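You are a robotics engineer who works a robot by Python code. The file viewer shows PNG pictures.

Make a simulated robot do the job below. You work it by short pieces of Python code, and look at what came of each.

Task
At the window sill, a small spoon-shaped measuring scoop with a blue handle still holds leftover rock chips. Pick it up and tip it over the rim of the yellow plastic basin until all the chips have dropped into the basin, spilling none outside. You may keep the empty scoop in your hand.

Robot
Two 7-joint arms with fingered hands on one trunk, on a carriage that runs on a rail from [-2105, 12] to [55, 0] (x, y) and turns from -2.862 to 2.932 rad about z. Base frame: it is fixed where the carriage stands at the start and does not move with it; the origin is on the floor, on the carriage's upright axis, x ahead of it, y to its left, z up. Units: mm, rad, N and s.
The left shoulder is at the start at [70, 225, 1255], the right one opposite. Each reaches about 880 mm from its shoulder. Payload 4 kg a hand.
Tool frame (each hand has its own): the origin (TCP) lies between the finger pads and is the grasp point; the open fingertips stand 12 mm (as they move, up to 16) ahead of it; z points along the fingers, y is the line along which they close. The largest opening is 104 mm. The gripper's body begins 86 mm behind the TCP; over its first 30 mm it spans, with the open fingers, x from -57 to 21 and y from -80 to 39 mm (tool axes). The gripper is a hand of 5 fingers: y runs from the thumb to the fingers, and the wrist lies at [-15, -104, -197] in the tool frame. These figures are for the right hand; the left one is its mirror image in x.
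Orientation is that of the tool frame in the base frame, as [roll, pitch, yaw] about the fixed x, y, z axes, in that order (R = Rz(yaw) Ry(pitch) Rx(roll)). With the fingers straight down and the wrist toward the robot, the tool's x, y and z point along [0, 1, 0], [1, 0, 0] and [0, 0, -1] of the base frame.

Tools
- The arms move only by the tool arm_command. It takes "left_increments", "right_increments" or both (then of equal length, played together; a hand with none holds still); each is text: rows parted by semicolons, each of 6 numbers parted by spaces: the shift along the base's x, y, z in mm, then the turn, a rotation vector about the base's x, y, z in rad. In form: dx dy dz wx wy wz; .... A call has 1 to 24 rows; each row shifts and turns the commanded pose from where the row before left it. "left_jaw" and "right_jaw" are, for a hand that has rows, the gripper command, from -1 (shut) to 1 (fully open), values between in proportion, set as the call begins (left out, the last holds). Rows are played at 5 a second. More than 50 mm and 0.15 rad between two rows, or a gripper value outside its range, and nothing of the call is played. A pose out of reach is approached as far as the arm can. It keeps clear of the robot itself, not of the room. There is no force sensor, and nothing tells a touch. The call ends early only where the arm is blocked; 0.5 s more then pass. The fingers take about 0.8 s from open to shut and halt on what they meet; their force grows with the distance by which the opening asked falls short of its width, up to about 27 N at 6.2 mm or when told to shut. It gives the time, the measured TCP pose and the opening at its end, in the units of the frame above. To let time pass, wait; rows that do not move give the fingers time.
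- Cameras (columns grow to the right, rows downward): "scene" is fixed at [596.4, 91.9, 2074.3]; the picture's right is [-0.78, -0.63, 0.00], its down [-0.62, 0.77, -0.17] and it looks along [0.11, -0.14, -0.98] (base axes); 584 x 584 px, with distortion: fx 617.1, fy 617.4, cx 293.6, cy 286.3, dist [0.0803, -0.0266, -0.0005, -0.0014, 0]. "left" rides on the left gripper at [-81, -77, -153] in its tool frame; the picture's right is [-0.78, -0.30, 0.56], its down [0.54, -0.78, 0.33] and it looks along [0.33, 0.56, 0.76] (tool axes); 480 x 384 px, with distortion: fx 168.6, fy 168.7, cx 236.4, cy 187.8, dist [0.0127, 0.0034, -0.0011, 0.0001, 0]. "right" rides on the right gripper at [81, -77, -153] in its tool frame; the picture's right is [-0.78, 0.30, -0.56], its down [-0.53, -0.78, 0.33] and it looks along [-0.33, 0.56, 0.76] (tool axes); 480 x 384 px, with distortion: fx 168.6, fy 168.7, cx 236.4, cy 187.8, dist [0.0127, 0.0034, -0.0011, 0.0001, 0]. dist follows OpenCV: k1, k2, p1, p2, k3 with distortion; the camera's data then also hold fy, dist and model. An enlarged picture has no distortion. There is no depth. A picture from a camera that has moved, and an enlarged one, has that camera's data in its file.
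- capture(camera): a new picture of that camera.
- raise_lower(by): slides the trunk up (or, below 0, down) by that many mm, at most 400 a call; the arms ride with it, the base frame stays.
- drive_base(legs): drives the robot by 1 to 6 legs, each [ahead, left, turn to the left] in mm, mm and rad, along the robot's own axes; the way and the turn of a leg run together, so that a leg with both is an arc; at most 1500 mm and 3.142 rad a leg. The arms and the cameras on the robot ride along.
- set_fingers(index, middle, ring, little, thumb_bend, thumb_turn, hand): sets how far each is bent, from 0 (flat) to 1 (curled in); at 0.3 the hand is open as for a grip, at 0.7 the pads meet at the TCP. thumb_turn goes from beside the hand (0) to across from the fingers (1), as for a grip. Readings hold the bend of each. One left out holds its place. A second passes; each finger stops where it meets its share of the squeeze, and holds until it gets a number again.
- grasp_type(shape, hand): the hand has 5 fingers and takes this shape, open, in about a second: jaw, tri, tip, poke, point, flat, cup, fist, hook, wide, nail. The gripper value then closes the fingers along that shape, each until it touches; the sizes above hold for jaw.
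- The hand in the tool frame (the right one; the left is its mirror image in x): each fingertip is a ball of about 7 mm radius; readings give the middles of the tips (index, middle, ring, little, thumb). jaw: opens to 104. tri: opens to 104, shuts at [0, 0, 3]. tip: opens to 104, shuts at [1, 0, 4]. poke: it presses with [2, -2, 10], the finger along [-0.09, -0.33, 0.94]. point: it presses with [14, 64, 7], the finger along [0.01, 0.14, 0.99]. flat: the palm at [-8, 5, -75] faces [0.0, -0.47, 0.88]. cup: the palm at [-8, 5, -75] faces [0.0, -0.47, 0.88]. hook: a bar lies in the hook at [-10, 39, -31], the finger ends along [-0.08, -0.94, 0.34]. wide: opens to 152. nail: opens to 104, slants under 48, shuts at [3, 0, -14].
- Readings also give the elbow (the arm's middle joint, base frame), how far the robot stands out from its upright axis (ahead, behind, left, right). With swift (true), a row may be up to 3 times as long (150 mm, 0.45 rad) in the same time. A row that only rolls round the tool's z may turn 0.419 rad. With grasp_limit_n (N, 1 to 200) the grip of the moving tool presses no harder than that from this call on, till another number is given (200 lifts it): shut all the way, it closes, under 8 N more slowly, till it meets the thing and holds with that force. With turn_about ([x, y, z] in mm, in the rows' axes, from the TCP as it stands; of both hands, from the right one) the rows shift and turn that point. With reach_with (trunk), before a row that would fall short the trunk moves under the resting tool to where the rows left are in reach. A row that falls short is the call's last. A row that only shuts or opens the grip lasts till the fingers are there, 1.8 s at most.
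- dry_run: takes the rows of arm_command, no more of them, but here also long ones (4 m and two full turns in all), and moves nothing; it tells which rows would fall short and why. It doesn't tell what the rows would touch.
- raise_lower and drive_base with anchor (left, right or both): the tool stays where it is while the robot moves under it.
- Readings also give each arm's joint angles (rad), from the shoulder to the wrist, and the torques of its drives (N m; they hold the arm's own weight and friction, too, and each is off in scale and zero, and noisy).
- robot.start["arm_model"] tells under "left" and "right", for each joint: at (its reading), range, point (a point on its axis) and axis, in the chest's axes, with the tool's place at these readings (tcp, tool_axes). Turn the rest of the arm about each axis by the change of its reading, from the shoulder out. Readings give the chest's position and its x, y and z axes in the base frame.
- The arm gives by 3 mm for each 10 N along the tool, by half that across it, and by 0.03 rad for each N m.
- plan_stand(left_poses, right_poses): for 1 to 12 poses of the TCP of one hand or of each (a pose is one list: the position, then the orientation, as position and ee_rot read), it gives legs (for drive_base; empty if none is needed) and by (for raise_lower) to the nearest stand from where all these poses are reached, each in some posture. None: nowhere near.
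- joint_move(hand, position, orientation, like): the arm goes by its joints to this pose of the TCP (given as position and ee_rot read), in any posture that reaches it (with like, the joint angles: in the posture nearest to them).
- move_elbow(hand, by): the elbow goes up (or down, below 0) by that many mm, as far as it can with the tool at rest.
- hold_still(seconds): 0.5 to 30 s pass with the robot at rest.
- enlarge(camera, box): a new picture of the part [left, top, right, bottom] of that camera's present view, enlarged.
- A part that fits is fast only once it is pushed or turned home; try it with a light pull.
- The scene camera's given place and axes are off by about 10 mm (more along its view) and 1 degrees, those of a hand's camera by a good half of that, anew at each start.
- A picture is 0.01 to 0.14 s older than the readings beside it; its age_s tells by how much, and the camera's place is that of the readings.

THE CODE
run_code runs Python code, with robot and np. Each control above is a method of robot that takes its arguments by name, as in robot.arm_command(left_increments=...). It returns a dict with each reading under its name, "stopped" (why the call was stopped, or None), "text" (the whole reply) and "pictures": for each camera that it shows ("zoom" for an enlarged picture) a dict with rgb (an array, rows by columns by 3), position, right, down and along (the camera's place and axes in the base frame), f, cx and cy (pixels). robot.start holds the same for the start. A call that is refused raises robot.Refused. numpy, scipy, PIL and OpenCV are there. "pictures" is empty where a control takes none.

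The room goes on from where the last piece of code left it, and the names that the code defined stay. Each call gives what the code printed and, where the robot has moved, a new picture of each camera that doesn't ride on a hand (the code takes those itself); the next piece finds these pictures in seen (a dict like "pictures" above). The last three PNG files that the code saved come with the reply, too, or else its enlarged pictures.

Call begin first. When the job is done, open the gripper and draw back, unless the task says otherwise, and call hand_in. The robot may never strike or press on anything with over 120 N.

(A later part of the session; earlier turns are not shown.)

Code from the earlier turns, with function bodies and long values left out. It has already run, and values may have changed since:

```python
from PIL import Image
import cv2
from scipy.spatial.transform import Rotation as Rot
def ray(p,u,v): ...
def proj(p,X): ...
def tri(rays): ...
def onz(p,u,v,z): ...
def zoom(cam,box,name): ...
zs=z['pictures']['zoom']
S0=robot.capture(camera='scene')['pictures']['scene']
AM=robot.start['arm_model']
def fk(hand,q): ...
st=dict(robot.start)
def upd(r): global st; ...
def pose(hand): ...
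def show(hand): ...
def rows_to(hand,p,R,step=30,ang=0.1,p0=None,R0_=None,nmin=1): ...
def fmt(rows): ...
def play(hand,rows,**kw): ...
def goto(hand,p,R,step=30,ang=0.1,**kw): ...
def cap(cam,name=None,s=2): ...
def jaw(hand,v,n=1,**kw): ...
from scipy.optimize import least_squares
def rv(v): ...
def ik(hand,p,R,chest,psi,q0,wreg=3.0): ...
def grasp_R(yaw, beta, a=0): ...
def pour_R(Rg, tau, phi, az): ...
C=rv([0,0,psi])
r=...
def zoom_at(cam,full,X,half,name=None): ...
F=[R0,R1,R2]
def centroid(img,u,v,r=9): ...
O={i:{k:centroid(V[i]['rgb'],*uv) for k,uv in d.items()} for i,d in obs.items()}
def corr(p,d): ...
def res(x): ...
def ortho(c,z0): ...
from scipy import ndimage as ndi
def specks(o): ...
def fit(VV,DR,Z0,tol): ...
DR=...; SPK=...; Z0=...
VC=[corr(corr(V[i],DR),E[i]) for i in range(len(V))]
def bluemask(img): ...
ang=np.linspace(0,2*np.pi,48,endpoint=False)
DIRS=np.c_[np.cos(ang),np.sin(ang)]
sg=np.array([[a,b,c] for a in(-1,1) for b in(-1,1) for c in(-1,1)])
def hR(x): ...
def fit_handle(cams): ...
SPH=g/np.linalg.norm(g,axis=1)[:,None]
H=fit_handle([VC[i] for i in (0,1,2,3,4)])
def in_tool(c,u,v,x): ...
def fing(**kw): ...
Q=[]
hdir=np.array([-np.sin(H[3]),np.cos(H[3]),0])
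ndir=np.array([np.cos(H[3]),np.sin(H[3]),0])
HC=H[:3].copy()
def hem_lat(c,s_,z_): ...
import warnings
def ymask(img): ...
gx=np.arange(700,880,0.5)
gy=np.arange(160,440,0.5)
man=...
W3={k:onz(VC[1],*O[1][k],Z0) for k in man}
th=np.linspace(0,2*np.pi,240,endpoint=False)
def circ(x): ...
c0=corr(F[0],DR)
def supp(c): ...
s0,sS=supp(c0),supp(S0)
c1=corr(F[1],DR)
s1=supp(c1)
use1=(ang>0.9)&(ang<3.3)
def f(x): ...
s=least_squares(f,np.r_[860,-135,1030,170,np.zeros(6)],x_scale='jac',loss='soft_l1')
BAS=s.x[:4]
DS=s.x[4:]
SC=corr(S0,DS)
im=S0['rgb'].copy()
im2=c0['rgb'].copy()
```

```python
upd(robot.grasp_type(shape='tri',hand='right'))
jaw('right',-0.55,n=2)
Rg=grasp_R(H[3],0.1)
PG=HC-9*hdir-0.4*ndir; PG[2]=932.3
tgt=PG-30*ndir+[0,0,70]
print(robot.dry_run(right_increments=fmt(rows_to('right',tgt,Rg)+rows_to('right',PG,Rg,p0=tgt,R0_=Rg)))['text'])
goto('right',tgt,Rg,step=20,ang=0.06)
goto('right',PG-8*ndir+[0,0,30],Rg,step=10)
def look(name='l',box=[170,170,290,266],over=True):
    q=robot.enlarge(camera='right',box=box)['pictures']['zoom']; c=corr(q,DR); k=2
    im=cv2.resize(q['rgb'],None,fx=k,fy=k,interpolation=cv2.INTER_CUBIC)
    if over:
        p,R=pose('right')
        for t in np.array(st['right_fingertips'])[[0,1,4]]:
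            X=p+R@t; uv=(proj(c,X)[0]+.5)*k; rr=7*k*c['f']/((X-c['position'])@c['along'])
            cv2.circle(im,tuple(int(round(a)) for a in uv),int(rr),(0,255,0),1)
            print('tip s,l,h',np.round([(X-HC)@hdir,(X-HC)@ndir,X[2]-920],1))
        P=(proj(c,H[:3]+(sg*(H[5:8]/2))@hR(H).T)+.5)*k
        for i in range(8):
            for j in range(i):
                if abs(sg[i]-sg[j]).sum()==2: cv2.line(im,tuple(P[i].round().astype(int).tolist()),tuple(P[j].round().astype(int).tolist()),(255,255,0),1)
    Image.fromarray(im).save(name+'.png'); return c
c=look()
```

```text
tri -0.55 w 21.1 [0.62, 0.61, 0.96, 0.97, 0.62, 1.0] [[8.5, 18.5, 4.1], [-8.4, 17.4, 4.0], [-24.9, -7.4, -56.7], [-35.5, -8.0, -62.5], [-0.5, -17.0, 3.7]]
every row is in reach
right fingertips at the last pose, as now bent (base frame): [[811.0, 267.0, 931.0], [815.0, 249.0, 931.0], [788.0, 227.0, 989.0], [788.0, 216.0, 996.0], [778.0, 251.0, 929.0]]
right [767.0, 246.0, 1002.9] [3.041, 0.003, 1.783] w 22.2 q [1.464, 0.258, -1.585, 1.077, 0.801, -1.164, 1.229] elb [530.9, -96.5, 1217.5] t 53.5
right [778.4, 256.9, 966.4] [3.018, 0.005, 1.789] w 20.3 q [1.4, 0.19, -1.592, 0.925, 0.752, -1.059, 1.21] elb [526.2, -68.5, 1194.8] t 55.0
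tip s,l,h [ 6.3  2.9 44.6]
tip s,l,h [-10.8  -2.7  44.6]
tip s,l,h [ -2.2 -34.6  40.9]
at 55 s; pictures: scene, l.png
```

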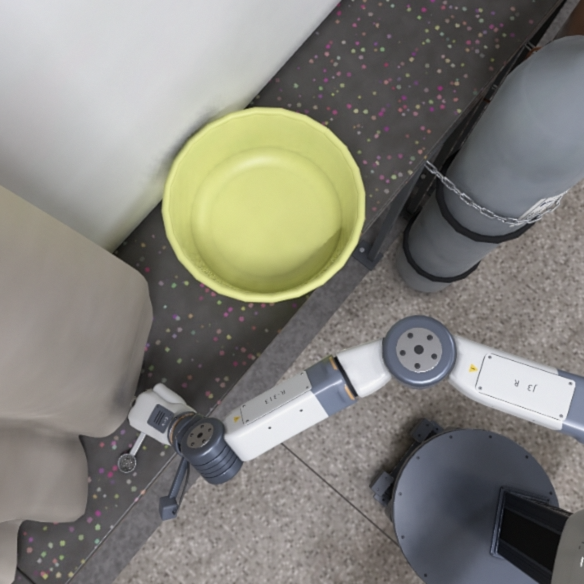

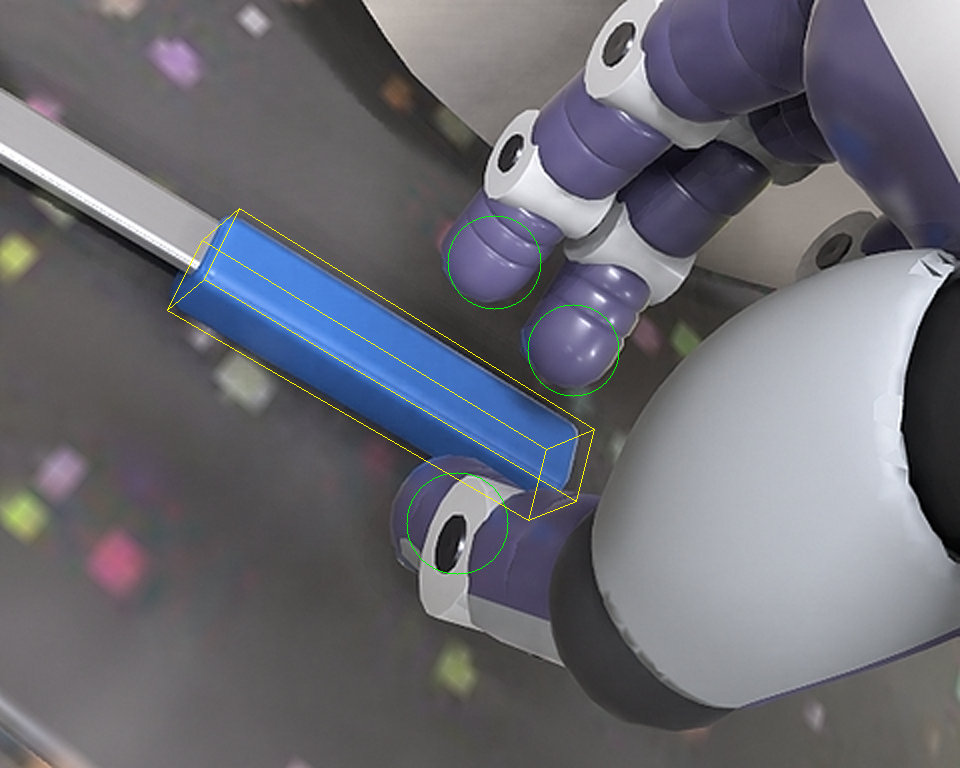

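```python
upd(robot.capture(camera='right'))
print(st['right_joint torques'],st['right_fingertips'],st['right_bend'],st['chest position'],st['robot x, y, heading'])
contact1=dict(st)
print(r['text'][:50])
a=zoom('scene',[90,350,220,480],'a')
f5=cap('right','right')
r=play('right',[np.r_[-8,0,10,0,0,0]]*3); print(r['text']); show('right')
```

```text
[19.73, 5.55, 4.81, -3.09, -2.01, 0.43, -0.06] [[8.5, 18.5, 4.1], [-8.6, 12.9, 3.5], [-24.7, -7.0, -55.0], [-36.5, -8.2, -61.5], [0.0, -19.2, 3.2]] [0.61, 0.66, 0.95, 0.96, 0.62, 1.0] [41.6, -0.6, 1253.2] [45.5, -0.8, 0.444]
clock: 32.1
left_position: [307.5, 378.6, 1321.3]

clock: 56.9
left_position: [308.2, 378.3, 1322.0]
left_ee_rot: [3.137, -0.001, 2.016]
left_grip_width: 103.5
left_shape: jaw
left_bend: [0.3, 0.3, 0.3, 0.3, 0.3, 0.97]
left_fingertips: [[-6.8, 58.0, 3.2], [10.8, 59.5, 4.4], [27.9, 60.0, 0.6], [42.6, 57.5, -19.0], [0.3, -58.6, 2.1]]
left_joint angles: [2.653, 1.073, -1.827, 2.168, -1.333, 1.562, -2.073]
left_joint torques: [10.99, -8.37, 6.37, -5.56, -0.58, -0.33, -0.07]
left_elbow: [-35.3, 532.1, 1412.8]
right_position: [763.3, 253.8, 993.5]
right_ee_rot: [3.04, 0.005, 1.786]
right_grip_width: 23.1
right_shape: tri
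right_bend: [0.61, 0.61, 0.95, 0.96, 0.61, 1.0]
right_fingertips: [[8.5, 18.5, 4.1], [-9.2, 19.3, 3.6], [-24.7, -7.0, -55.0], [-36.5, -8.2, -61.5], [0.2, -19.4, 3.0]]
right_joint angles: [1.436, 0.234, -1.578, 1.052, 0.771, -1.155, 1.241]
right_joint torques: [19.53, -0.77, 6.5, 1.1, -0.56, 0.17, -0.13]
right_elbow: [530.3, -86.9, 1211.5]
right joints allow a turn about the tool's z of: [0.873, -1.396]
trunk travel left (down, up): [-750.0, 190.0]
robot x, y, heading: [45.7, -0.8, 0.444]
stands out: [810.0, 2189.0, 1144.0, 352.0]
chest position: [44.7, 0.1, 1257.3]
chest axes: [[0.903, 0.4295, -0.0001], [-0.4295, 0.903, 0.0], [0.0001, 0.0, 1.0]]
right [763.3, 253.8, 993.5] [3.04, 0.005, 1.786] w 23.1 q [1.436, 0.234, -1.578, 1.052, 0.771, -1.155, 1.241] elb [530.3, -86.9, 1211.5] t 56.9
at 57 s; pictures: scene, a.png, right.png
```

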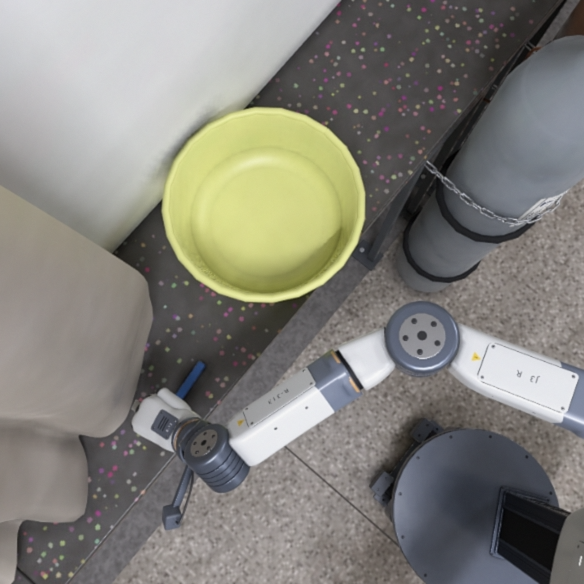

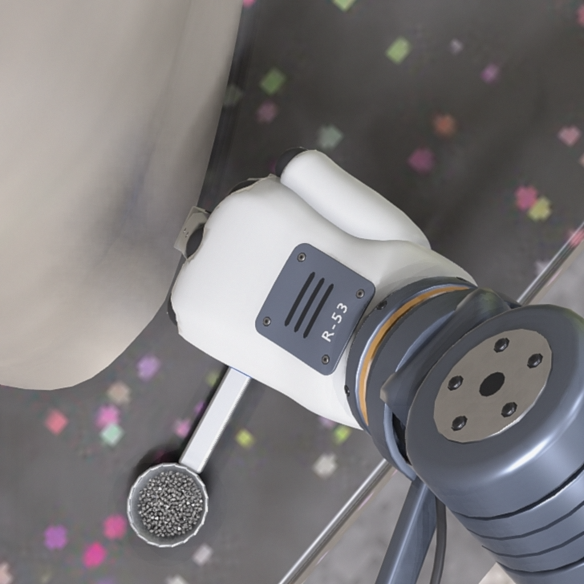

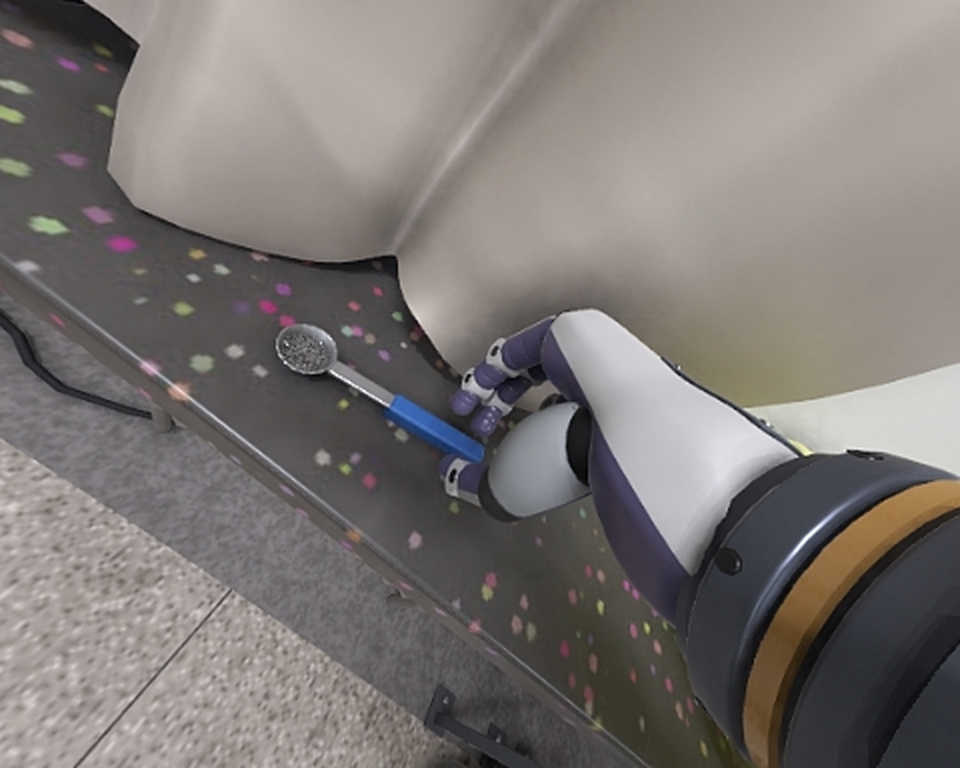

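```python
a=zoom('scene',[100,340,230,470],'a')
f5=cap('right','right')
c=look()
```

```text
tip s,l,h [  6.5 -12.5  71.3]
tip s,l,h [-11.2 -11.8  71.9]
tip s,l,h [ -1.8 -50.4  68.5]
at 57 s; pictures: a.png, right.png, l.png
```

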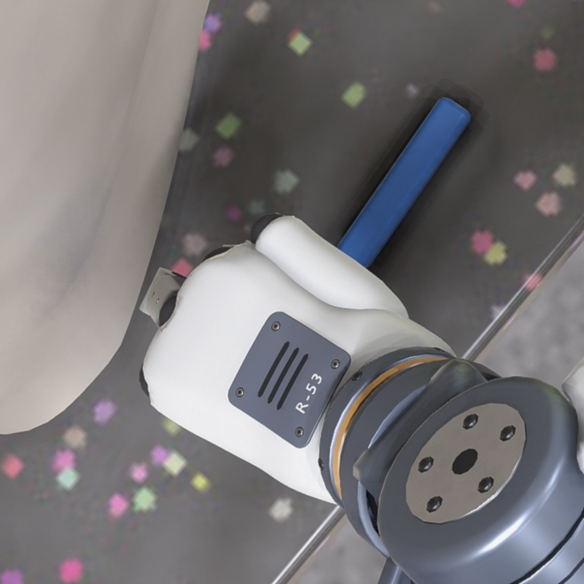

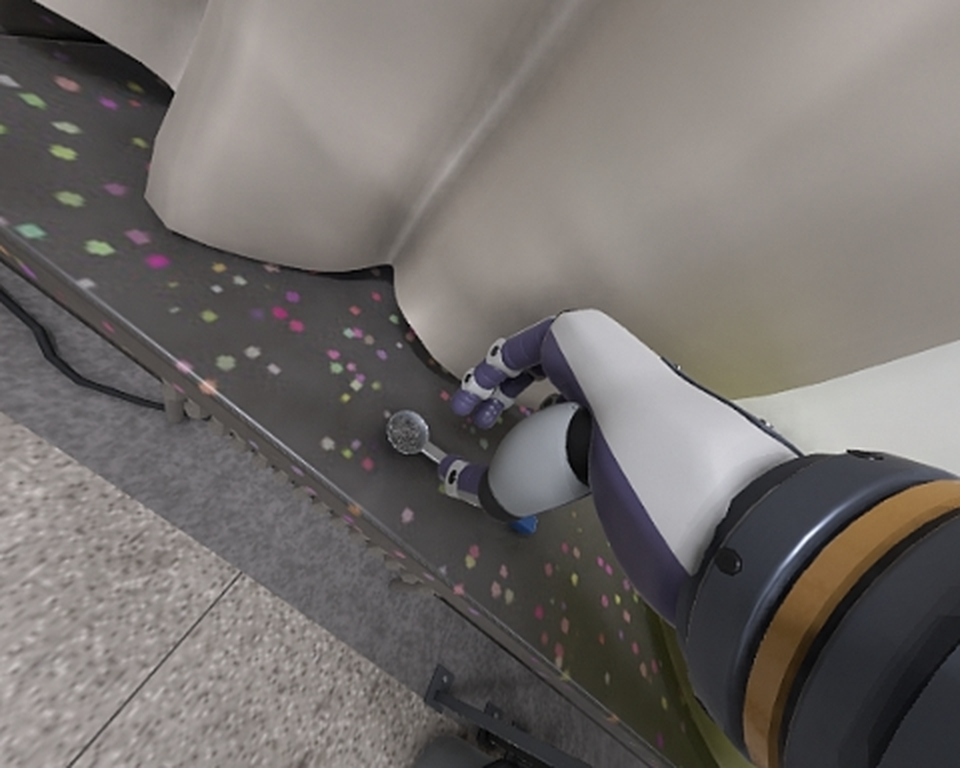

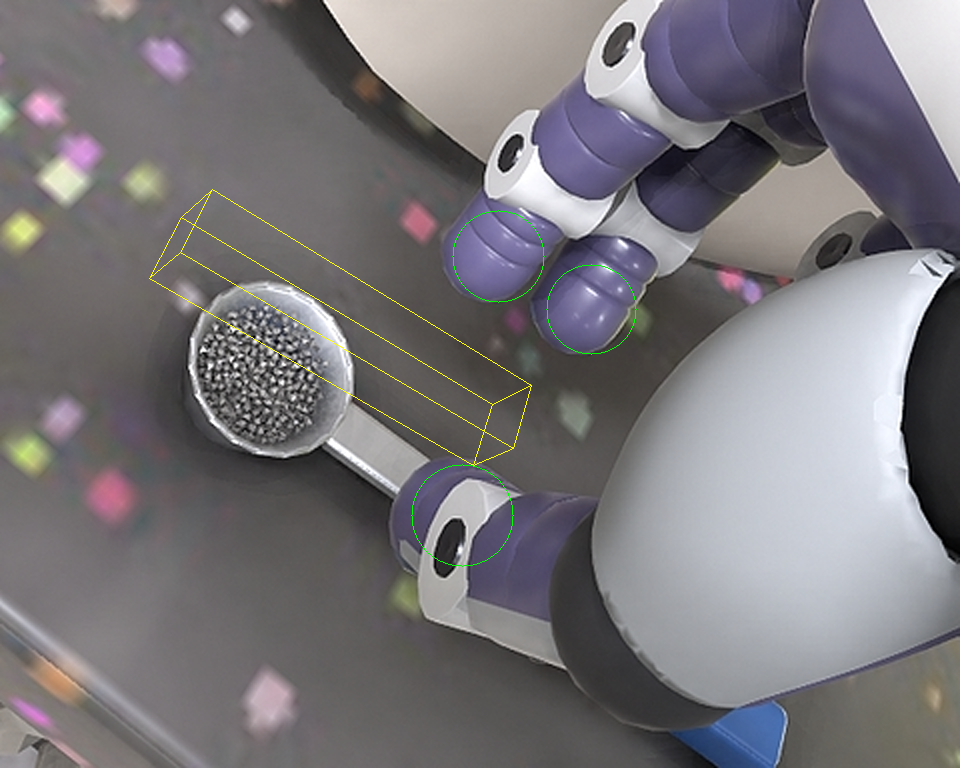

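```python
XC=np.array([775,215,927.])
V2=[]
for p_,R_ in [([700,190,1050],grasp_R(0.15,0.35)),([690,120,1100],grasp_R(0.6,0.25)),([680,130,1080],grasp_R(0.1,0.3))]:
    goto('right',p_,R_,step=20,ang=0.08)
    f_=cap('right'); V2.append(corr(zoom_at('right',f_,XC,110),DR))
Image.fromarray(np.hstack([v['rgb'] for v in V2])).save('v.png')
a=zoom('scene',[100,340,240,480],'a')
```

```text
right [697.6, 191.1, 1050.1] [2.795, -0.008, 1.721] w 23.1 q [1.501, 0.49, -1.641, 1.698, 0.496, -1.463, 1.621] elb [544.2, -168.9, 1230.2] t 58.6
right [691.4, 120.2, 1100.5] [2.885, 0.001, 2.174] w 23.1 q [1.628, 0.869, -1.6, 1.894, 0.843, -1.038, 1.084] elb [520.5, -295.6, 1263.9] t 60.3
right [679.6, 128.6, 1079.5] [2.847, 0.005, 1.669] w 23.1 q [1.576, 0.639, -1.625, 1.885, 0.62, -1.562, 1.618] elb [542.2, -220.2, 1254.4] t 62.2
at 62 s; pictures: scene, v.png, a.png
```

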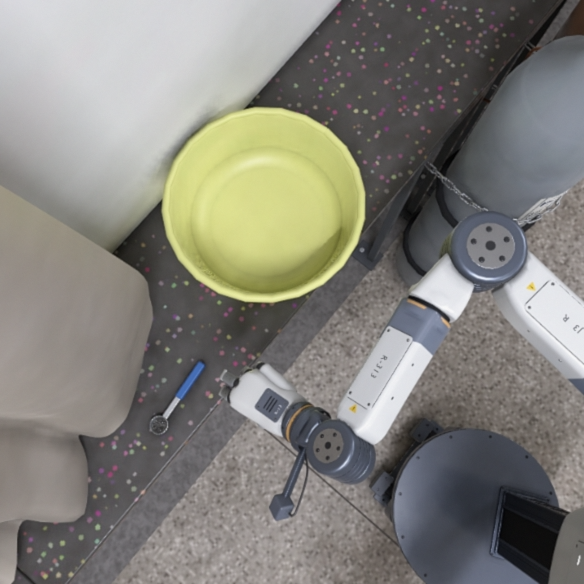

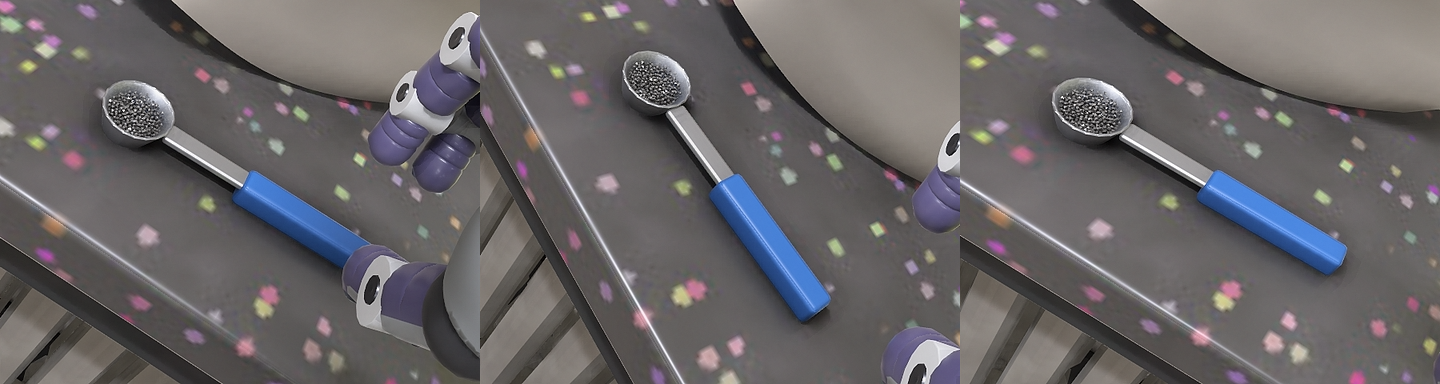

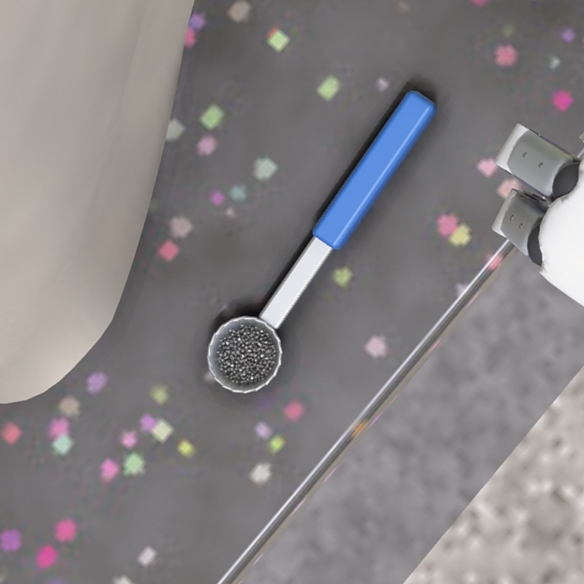

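```python
H0=H.copy()
def fit_handle2(cams,x0,cov=None):
    sup=[]
    for c in cams:
        ys,xs=np.nonzero(bluemask(c['rgb'])); sup.append((np.c_[xs,ys]@DIRS.T).max(0)+0.3)
    def f(y):
        x=np.r_[y,H0[5:]]
        P=x[:3]+(sg*(x[5:8]/2-x[8]))@hR(x).T; U=np.vstack([P+x[8]*u for u in SPH]); out=[]
        for c,s_ in zip(cams,sup):
            k=c['f']/((x[:3]-c['position'])@c['along'])
            out.append(((proj(c,U)@DIRS.T).max(0)-s_)/k)
        return np.r_[np.concatenate(out),(y[2]-927.3)*3,y[4]*100]
    s=least_squares(f,x0,loss='soft_l1',f_scale=0.5); print(s.x,np.std(s.fun)); return np.r_[s.x,H0[5:]]
fit_handle2([corr(a,DS)],[780,180,927,0.1,0])
H=fit_handle2(V2[1:],[780,180,927,0.1,0])
hdir=np.array([-np.sin(H[3]),np.cos(H[3]),0]); ndir=np.array([np.cos(H[3]),np.sin(H[3]),0]); HC=H[:3].copy()
BW,e=tri([ray(V2[0],138,109),ray(V2[1],656-480,80),ray(V2[2],1092-960,107)]);print('bowl',BW,e,(BW-HC)@hdir,(BW-HC)@ndir)
# where the knuckles were at the contact
pc=np.array(contact1['right_position']);Rc=Rot.from_euler('xyz',contact1['right_ee_rot']).as_matrix()
for n_,t in [('idxPIP',[9,44.5,-30]),('midPIP',[-9,46,-32]),('MCP',[-9,41,-75])]: print(n_,pc+Rc@t)
```

```text
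[782.972 178.499 927.296   0.101  -0.   ] 0.15949359369783098
[781.27  178.024 929.174   0.103   0.001] 0.7870063418976807
bowl [772.625 271.201 933.734] [0.6, 0.7, 0.9] 93.57290127846584 0.9454565684251136
idxPIP [ 815.916  274.618 1001.612]
midPIP [ 821.023  257.324 1003.871]
MCP [ 810.958  255.308 1045.926]
at 62 s; pictures: none, as the robot has not moved
```

```python
def refine(c):
    D=specks(ortho(c,Z0)); uv=[];X=[]
    for d in D:
        e=np.linalg.norm(SPK[:,:2]-d[:2],axis=1)
        if e.min()<3: uv.append(proj(c,[*d[:2],Z0])[0]);X.append(SPK[e.argmin()])
    s=least_squares(lambda d:np.r_[(proj(corr(c,d),X)-uv).ravel()/0.5,d[:3]/0.7,d[3:]/0.002],np.zeros(6),loss='soft_l1',x_scale='jac')
    print(len(X),s.x[:3],np.degrees(s.x[3:]),round(s.cost,1)); return corr(c,s.x)
V2r=[refine(c) for c in V2]
H=fit_handle2(V2r[1:],[780,180,927,0.1,0])
def jac(q,Xc):
    m=AM['right']; R=np.eye(3); t=np.zeros(3); J=[]
    for i in range(7):
        p=np.array(m['point'][i]);a=np.array(m['axis'][i]);a=a/np.linalg.norm(a)
        J.append(np.cross(R@a,Xc-(R@p+t))/1000)
        Ri=rv(a*(q[i]-m['at'][i])); t=R@(p-Ri@p)+t; R=R@Ri
    return np.array(J)
Xc=C.T@(pc+Rc@[-9,46,-32]-np.array(contact1['chest position']))
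J=jac(contact1['right_joint angles'],Xc)
dt=np.array(contact1['right_joint torques'])-np.array([19.53,-0.77,6.5,1.1,-0.56,0.17,-0.13])
w=np.array([.5,.7,1,1,3,3,3])
Fc=np.linalg.lstsq(J*w[:,None],-dt*w,rcond=None)[0]; print('force',C@Fc,J@Fc+dt)
```

```text
13 [-0.017 -0.027  0.367] [ 0.048  0.008 -0.049] 9.4
13 [0.338 0.116 0.688] [ 0.     0.049 -0.035] 1.2
13 [-0.283 -0.141 -0.806] [-0.021 -0.052  0.041] 2.1
[782.808 178.261 927.414   0.1    -0.   ] 0.13929750473923153
force [-16.731  -2.639   5.339] [ 0.126  0.509 -0.84   0.777 -0.139  0.029 -0.006]
at 62 s; pictures: none, as the robot has not moved
```

```python
hdir=np.array([-np.sin(H[3]),np.cos(H[3]),0]); ndir=np.array([np.cos(H[3]),np.sin(H[3]),0]); HC=H[:3].copy()
Rg=grasp_R(H[3],0.1)
PG=HC+3*hdir-0.4*ndir; PG[2]=932.3
goto('right',PG-40*ndir+[0,0,80],Rg,step=20,ang=0.06)
cmd=PG-14*ndir+[0,0,24]
goto('right',cmd,Rg,step=10)
def check(cmd):
    p,R=pose('right'); e=p-cmd; t=np.array(st['right_fingertips'])
    print('err',e.round(1),'rot',Rot.from_matrix(R@Rg.T).as_rotvec().round(3),'tips y',t[[0,1,4],1],'z',t[[0,1,4],2],'tq',st['right_joint torques'])
    return e,t
e0,t0=check(cmd)
if np.linalg.norm(e0)<3:
  for i in range(7):
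    play('right',[np.r_[2*ndir,0,0,0]]); cmd=cmd+2*ndir
    e,t=check(cmd)
    if np.linalg.norm(e-e0)>2.5 or (t0[:2,1]-t[:2,1]).max()>2.2: print('touch?'); break
c=look()
```

```text
right [741.9, 177.3, 1011.5] [3.041, 0.0, 1.669] w 23.1 q [1.511, 0.463, -1.62, 1.408, 0.791, -1.321, 1.421] elb [543.4, -160.8, 1221.9] t 63.8
right [768.1, 181.0, 956.4] [3.037, -0.001, 1.67] w 23.1 q [1.408, 0.41, -1.637, 1.246, 0.721, -1.187, 1.408] elb [539.6, -143.0, 1198.9] t 65.6
err [-0.1  1.2  0.1] rot [ 0.001 -0.004 -0.001] tips y [ 18.5  19.3 -19.4] z [4.1 3.6 3. ] tq [18.0, 0.96, 6.52, 0.89, -0.71, 0.16, -0.16]
err [-0.7  1.7  0.4] rot [ 0.004 -0.005 -0.002] tips y [ 18.5  19.3 -19.4] z [4.1 3.6 3. ] tq [18.69, 0.65, 7.06, 0.99, -0.58, 0.21, -0.17]
err [-0.6  1.2  0.5] rot [ 0.003 -0.004 -0.002] tips y [ 18.5  19.3 -19.4] z [4.1 3.6 3. ] tq [19.83, 0.59, 6.98, 1.19, -0.59, 0.17, -0.17]
err [1.  1.6 0.6] rot [ 0.003 -0.004 -0.002] tips y [ 18.5  19.3 -19.4] z [4.1 3.6 3. ] tq [18.27, 0.27, 7.61, 1.21, -0.7, 0.15, -0.16]
err [-0.8  2.1  0.7] rot [ 0.004 -0.005 -0.001] tips y [ 18.5  18.2 -19.4] z [4.1 4.3 3. ] tq [18.92, 1.67, 7.84, 0.51, -1.0, -0.01, -0.06]
err [-0.7  1.1  1.4] rot [ 0.001 -0.01   0.002] tips y [ 18.5  17.3 -19.4] z [4.1 3.7 3. ] tq [18.98, 2.69, 7.23, 0.09, -1.36, 0.01, -0.06]
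err [-3.2  2.   1.1] rot [ 0.004 -0.013 -0.001] tips y [ 18.5  15.4 -19.3] z [4.1 3.  3.4] tq [20.41, 2.5, 7.22, -2.36, -1.97, 0.26, -0.05]
touch?
tip s,l,h [13.8 13.4 35.4]
tip s,l,h [-3.3 10.2 36.1]
tip s,l,h [  5.5 -24.2  31.8]
at 69 s; pictures: scene, l.png
```

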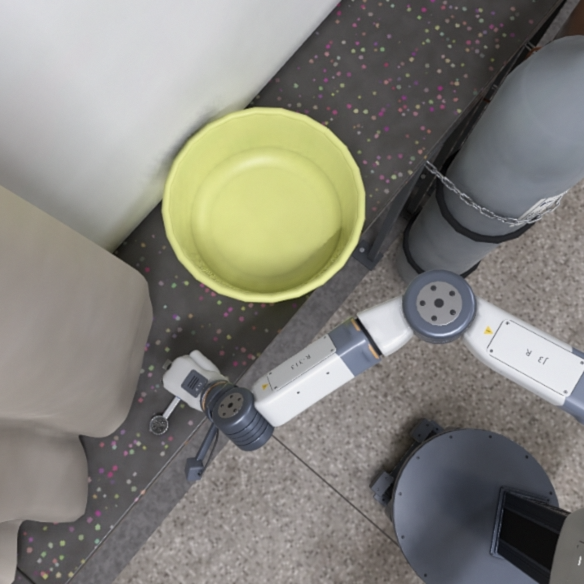

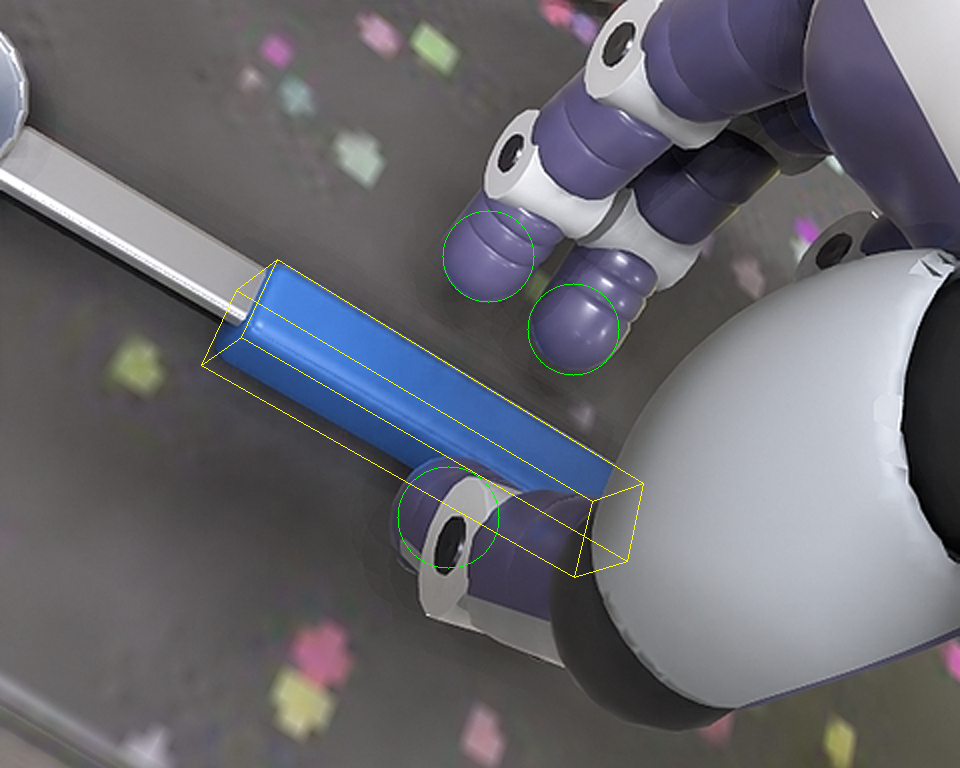

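```python
play('right',[np.r_[-7*ndir+[0,0,3],0,0,0]]*2); cmd=cmd-14*ndir+[0,0,6]
check(cmd)
fing(index=.525,middle=.525,thumb_bend=.715)
Rg=grasp_R(H[3],0.115)
def tips():
    p,R=pose('right'); X=p+np.array(st['right_fingertips'])[[0,1,4]]@R.T
    return np.c_[(X-HC)@hdir,(X-HC)@ndir,X[:,2]-920]
t=np.array(st['right_fingertips']); tf=t[:2].mean(0)
# finger midpoint at s=21, l=16.3, h=9.8
PG=HC*[1,1,0]+21*hdir+16.3*ndir+[0,0,929.8]-Rg@tf
print(PG)
cmd=PG-8*ndir+[0,0,18]
goto('right',cmd,Rg,step=8); e0,t0=check(cmd); print(tips())
for i in range(4):
    play('right',[np.r_[2*ndir,0,0,0]]); cmd=cmd+2*ndir
    e,t=check(cmd)
    if np.linalg.norm(e-e0)>2.5 or (t0[:2,1]-t[:2,1]).max()>1.8: print('touch?'); break
c=look()
```

```text
err [-0.5  1.   0.1] rot [ 0.002 -0.004 -0.001] tips y [ 18.5  22.  -20. ] z [4.1 3.5 2.5] tq [19.01, 0.47, 7.37, 1.36, -0.56, 0.11, -0.24]
{'index': 0.525, 'middle': 0.525, 'thumb_bend': 0.715} [0.52, 0.52, 0.95, 0.96, 0.71, 1.0] [[5.9, 30.4, 4.2], [-10.9, 29.7, 4.2], [1.0, -5.6, 2.0]] 21.8
[766.499 200.243 930.524]
right [759.8, 199.6, 949.3] [3.026, 0.0, 1.673] w 21.8 q [1.396, 0.36, -1.649, 1.216, 0.695, -1.192, 1.44] elb [535.0, -126.7, 1196.4] t 72.1
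err [1.3 0.2 0.8] rot [ 0.    -0.001  0.002] tips y [30.4 31.7 -5.6] z [4.2 3.7 2. ] tq [18.78, -0.02, 7.13, 1.64, -0.71, 0.02, -0.15]
[[ 29.497   9.905  28.634]
 [ 12.6    11.177  29.281]
 [ 24.517 -26.097  26.667]]
err [1.4 1.2 0.4] rot [ 0.    -0.001  0.002] tips y [30.4 31.7 -5.6] z [4.2 3.7 2. ] tq [18.14, -0.03, 7.54, 1.12, -0.63, 0.12, -0.18]
err [ 0.6 -0.7 -0.3] rot [ 0.    -0.001  0.002] tips y [30.4 31.7 -5.6] z [4.2 3.7 2. ] tq [18.57, 0.48, 6.67, 0.6, -0.72, 0.09, -0.17]
err [1.2 0.5 0.4] rot [ 0.    -0.001  0.002] tips y [30.4 31.7 -5.6] z [4.2 3.7 2. ] tq [18.6, -0.03, 6.79, 1.31, -0.66, 0.18, -0.18]
err [ 0.5 -0.3 -0.9] rot [ 0.    -0.001  0.002] tips y [30.4 31.7 -5.6] z [4.2 3.7 2. ] tq [18.59, -0.22, 6.8, 0.97, -0.62, 0.14, -0.17]
tip s,l,h [29.1 17.1 26.9]
tip s,l,h [12.2 18.4 27.6]
tip s,l,h [ 24.1 -18.9  25. ]
at 74 s; pictures: scene, l.png
```

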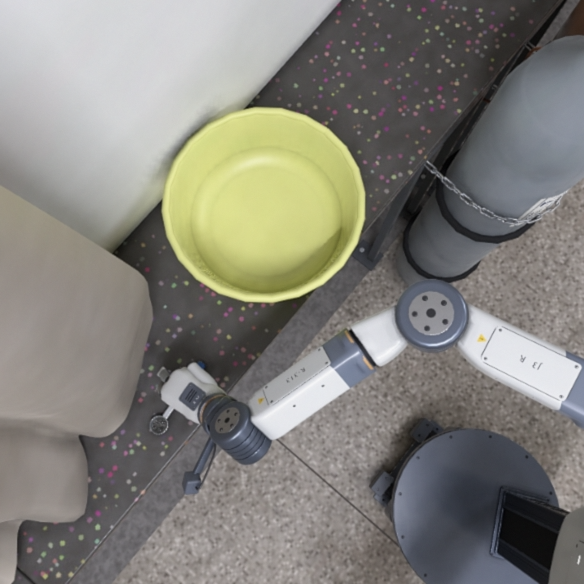

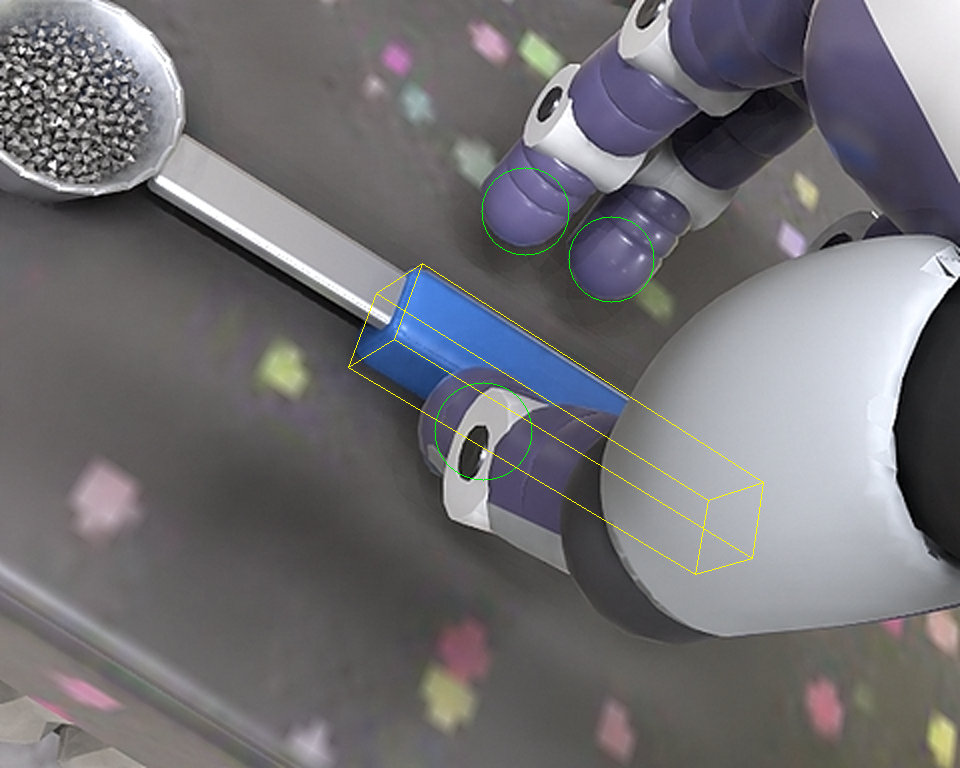

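```python
for dz in [6,5,3,2,1.5]:
    play('right',[np.r_[0,0,-dz,0,0,0]]); cmd=cmd-[0,0,dz]
    e,t=check(cmd)
    if np.linalg.norm(e-e0)>3 or np.abs(t0-t)[[0,1,4]].max()>2.2: print('touch?'); break
c=look()
```

```text
err [1.4 0.6 0.7] rot [-0.003 -0.002  0.   ] tips y [30.4 31.7 -5.6] z [4.2 3.7 2. ] tq [18.32, 0.57, 7.01, 1.55, -0.75, 0.1, -0.02]
err [ 0.9 -0.5  0.4] rot [-0.002  0.     0.001] tips y [30.4 29.5 -5.6] z [4.2 3.8 2. ] tq [18.37, -0.04, 6.36, 1.27, -0.75, 0.12, -0.05]
err [ 1.6 -0.4  0.5] rot [-0.002  0.     0.001] tips y [30.4 30.8 -5.6] z [4.2 3.7 2. ] tq [18.59, 0.21, 6.96, 1.2, -0.78, 0.02, -0.12]
err [ 0.8 -0.7 -0.4] rot [-0.002  0.     0.001] tips y [30.4 30.8 -5.6] z [4.2 3.7 2. ] tq [18.83, 0.02, 6.68, 1.33, -0.76, 0.03, -0.08]
err [ 0.2 -0.2 -0.2] rot [-0.002  0.     0.001] tips y [30.4 30.8 -1.9] z [ 4.2  3.7 -0.4] tq [18.7, -0.34, 7.13, 1.17, -0.69, 0.06, -0.17]
touch?
tip s,l,h [29.2 16.8 10.1]
tip s,l,h [12.6 17.2 10.7]
tip s,l,h [ 23.2 -15.8  11. ]
at 78 s; pictures: scene, l.png
```

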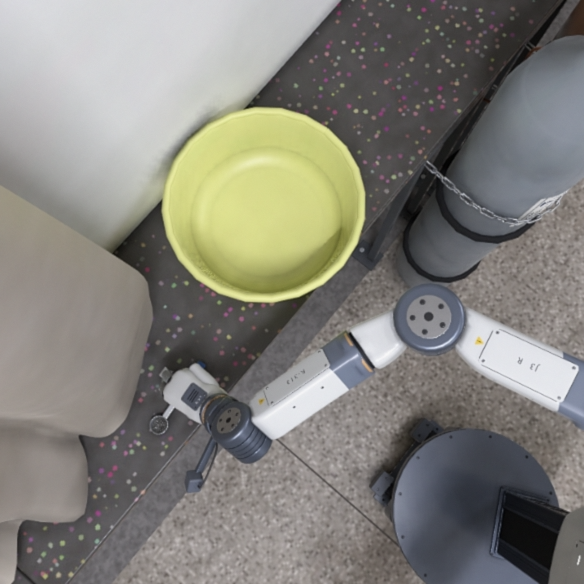

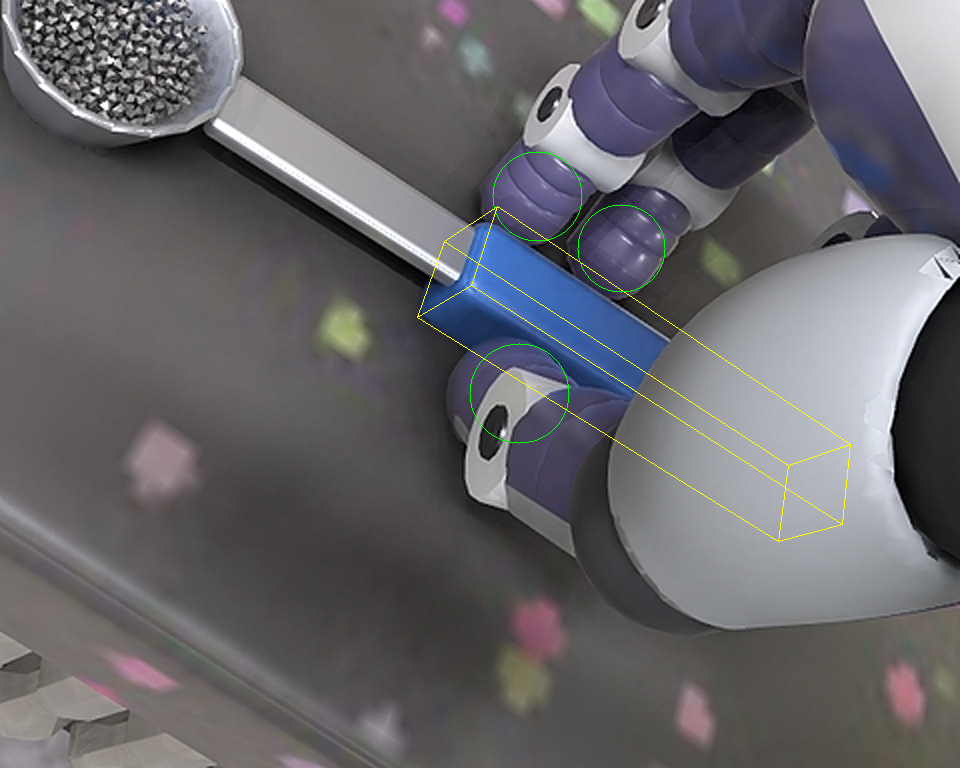

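```python
fing(index=.66,middle=.66,thumb_bend=.78)
upd(robot.hold_still(seconds=0.5))
check(cmd); print(st['right_bend'],st['right_fingertips'],st['right_grip_width'])
c=look(box=[140,145,290,265])
```

```text
{'index': 0.66, 'middle': 0.66, 'thumb_bend': 0.78} [0.53, 0.57, 0.95, 0.96, 0.76, 1.0] [[7.1, 26.2, 7.1], [-11.4, 21.0, 6.6], [4.9, 1.2, -1.0]] 10.5
err [1.4 0.8 1.4] rot [-0.    -0.006  0.001] tips y [26.2 21.   1.2] z [ 7.1  6.6 -1. ] tq [16.22, 0.16, 5.55, 2.0, 0.05, -0.03, -0.11]
[0.53, 0.57, 0.95, 0.96, 0.76, 1.0] [[7.1, 26.2, 7.1], [-11.4, 21.0, 6.6], [-24.7, -7.0, -55.0], [-36.5, -8.2, -61.5], [4.9, 1.2, -1.0]] 10.5
tip s,l,h [31.2 14.3  8.5]
tip s,l,h [12.7  9.1  8.4]
tip s,l,h [ 29.  -11.5  13.5]
at 80 s; pictures: scene, l.png
```

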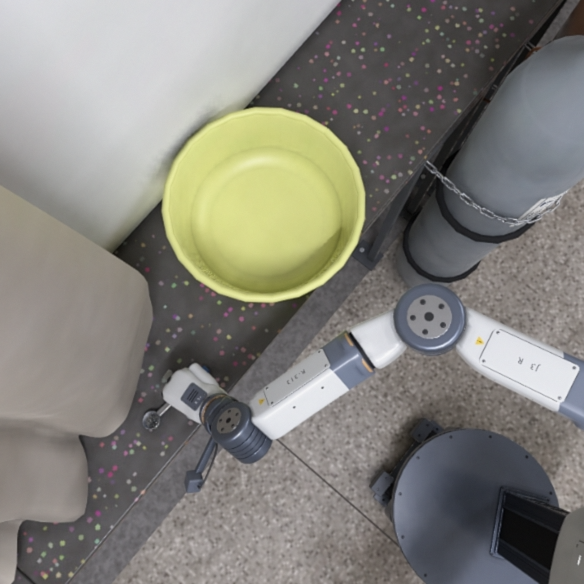

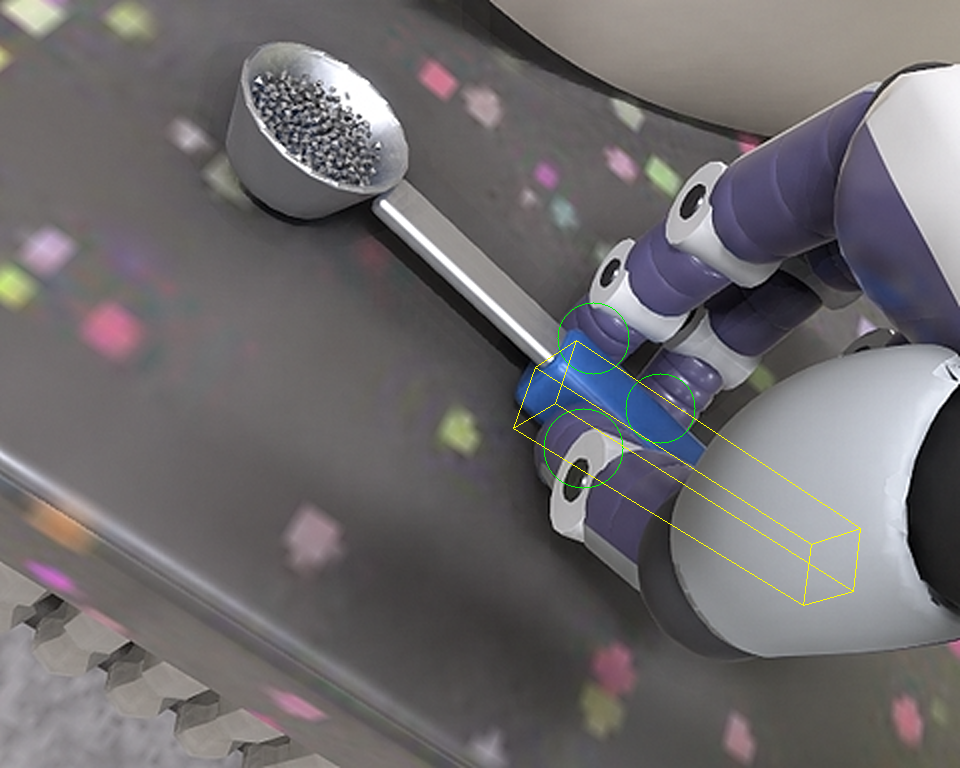

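```python
play('right',[np.r_[0,0,1,0,0,0]]*2); cmd=cmd+[0,0,2]
print(st['right_fingertips'])
play('right',[np.r_[-2,0,0,0,0,0]]*8); cmd=cmd+[-16,0,0]
check(cmd); print(st['right_bend'],st['right_fingertips'],st['right_grip_width'])
c=look(box=[140,145,290,265],over=False)
a=zoom('scene',[120,360,220,460],'a')
```

```text
[[7.1, 26.2, 7.1], [-11.4, 21.0, 6.6], [-24.7, -7.0, -55.0], [-36.5, -8.2, -61.5], [4.9, 1.2, -1.0]]
err [ 0.1 -0.1  1. ] rot [-0.001  0.     0.002] tips y [26.2 21.   1.2] z [ 7.1  6.6 -1. ] tq [19.06, 0.26, 6.9, 1.93, -0.61, -0.01, -0.13]
[0.53, 0.58, 0.95, 0.96, 0.76, 1.0] [[7.1, 26.2, 7.1], [-11.4, 21.0, 6.6], [-24.7, -7.0, -55.0], [-36.5, -8.2, -61.5], [4.9, 1.2, -1.0]] 10.6
at 83 s; pictures: scene, l.png, a.png
```

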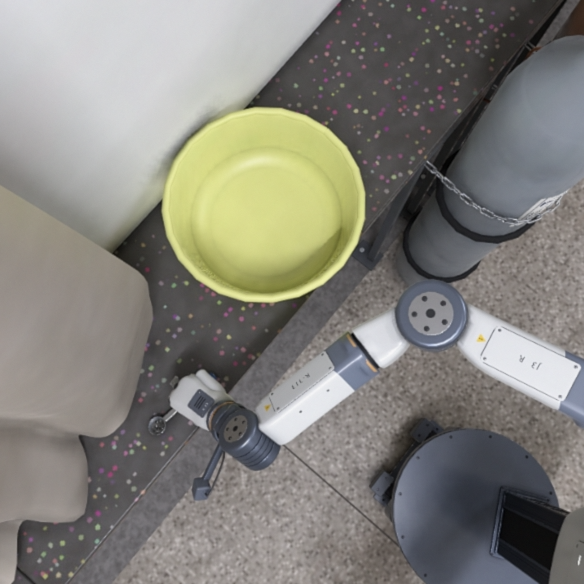

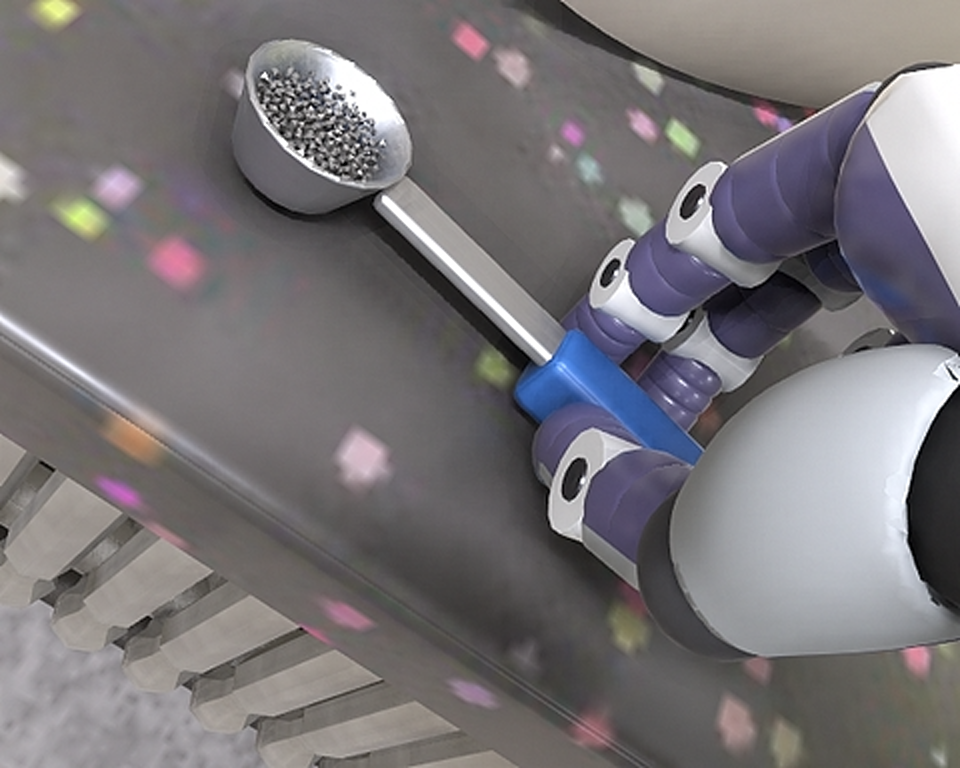

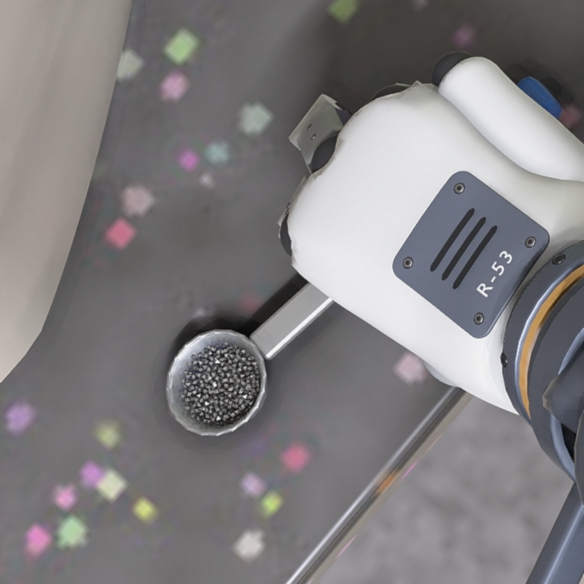

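```python
def fit_rim(obs,x0,r=None):
    def ring(x):
        R_=rv([x[3],x[4],0]); return x[:3]+(np.c_[np.cos(th),np.sin(th),0*th]*(r or x[5]))@R_.T
    def f(x):
        o=[]
        for c_,pts in obs:
            P=proj(c_,ring(x)); k=c_['f']/((x[:3]-c_['position'])@c_['along']); T=np.roll(P,-1,0)-np.roll(P,1,0); T/=np.linalg.norm(T,axis=1)[:,None]
            for q_ in pts:
                i=np.linalg.norm(P-q_,axis=1).argmin(); d=q_-P[i]; o.append((d[0]*T[i,1]-d[1]*T[i,0])/k)
        return np.array(o)
    s=least_squares(f,x0,x_scale=[1,1,1,.03,.03,1][:len(x0)]); print(s.x,np.std(s.fun)); return s.x
ac=corr(a,DS)
pl=np.array([(246,75),(258,47),(285,40),(320,48),(360,72),(392,103),(410,140),(408,170),(385,190),(350,188),(312,172),(280,148),(256,115)])/2-.25
pa=np.array([(167,390),(175,355),(200,332),(235,330),(260,347),(268,378),(258,412),(232,432),(200,434),(177,418)],float)
x=fit_rim([(c,pl),(ac,pa)],[775,270,936,0,0.3,16])
print('handle end',onz(ac,540,92,936),'shank',onz(ac,258,347,933),onz(ac,320,292,933))
```

```text
[774.781 273.877 934.922   0.028   0.234  16.168] 0.37262034946034583
handle end [755.916 145.623 936.   ] shank [772.275 258.278 933.   ] [768.595 234.028 933.   ]
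at 83 s; pictures: none, as the robot has not moved
```

```python
h2=np.array([0.147,0.989,0]); ax=np.array([765.5,211,929.])
p,R=pose('right')
play('right',[np.r_[0,0,0,-0.04*h2]]*5,turn_about=list(ax-p))
show('right'); print(st['right_fingertips'])
play('right',[np.r_[0,0,-0.75,0,0,0]]*2); show('right')
c=look('l1',box=[140,145,290,265],over=False)
print(tips(),st['right_joint torques'])
```

```text
right [751.7, 199.6, 931.8] [2.838, 0.046, 1.669] w 10.6 q [1.354, 0.346, -1.735, 1.304, 0.433, -1.253, 1.635] elb [531.5, -121.3, 1180.2] t 84.2
[[7.1, 26.2, 7.1], [-11.4, 21.0, 6.6], [-24.7, -7.0, -55.0], [-36.5, -8.2, -61.5], [4.9, 1.2, -1.0]]
right [750.0, 201.4, 929.7] [2.839, 0.048, 1.667] w 10.5 q [1.349, 0.344, -1.737, 1.299, 0.431, -1.25, 1.637] elb [529.8, -123.0, 1180.5] t 85.0
[[ 33.337  -3.182  10.388]
 [ 14.826  -8.365  10.205]
 [ 31.252 -29.468  10.776]] [18.87, -0.03, 6.73, 1.52, -0.88, -0.2, -0.1]
at 85 s; pictures: scene, l1.png
```

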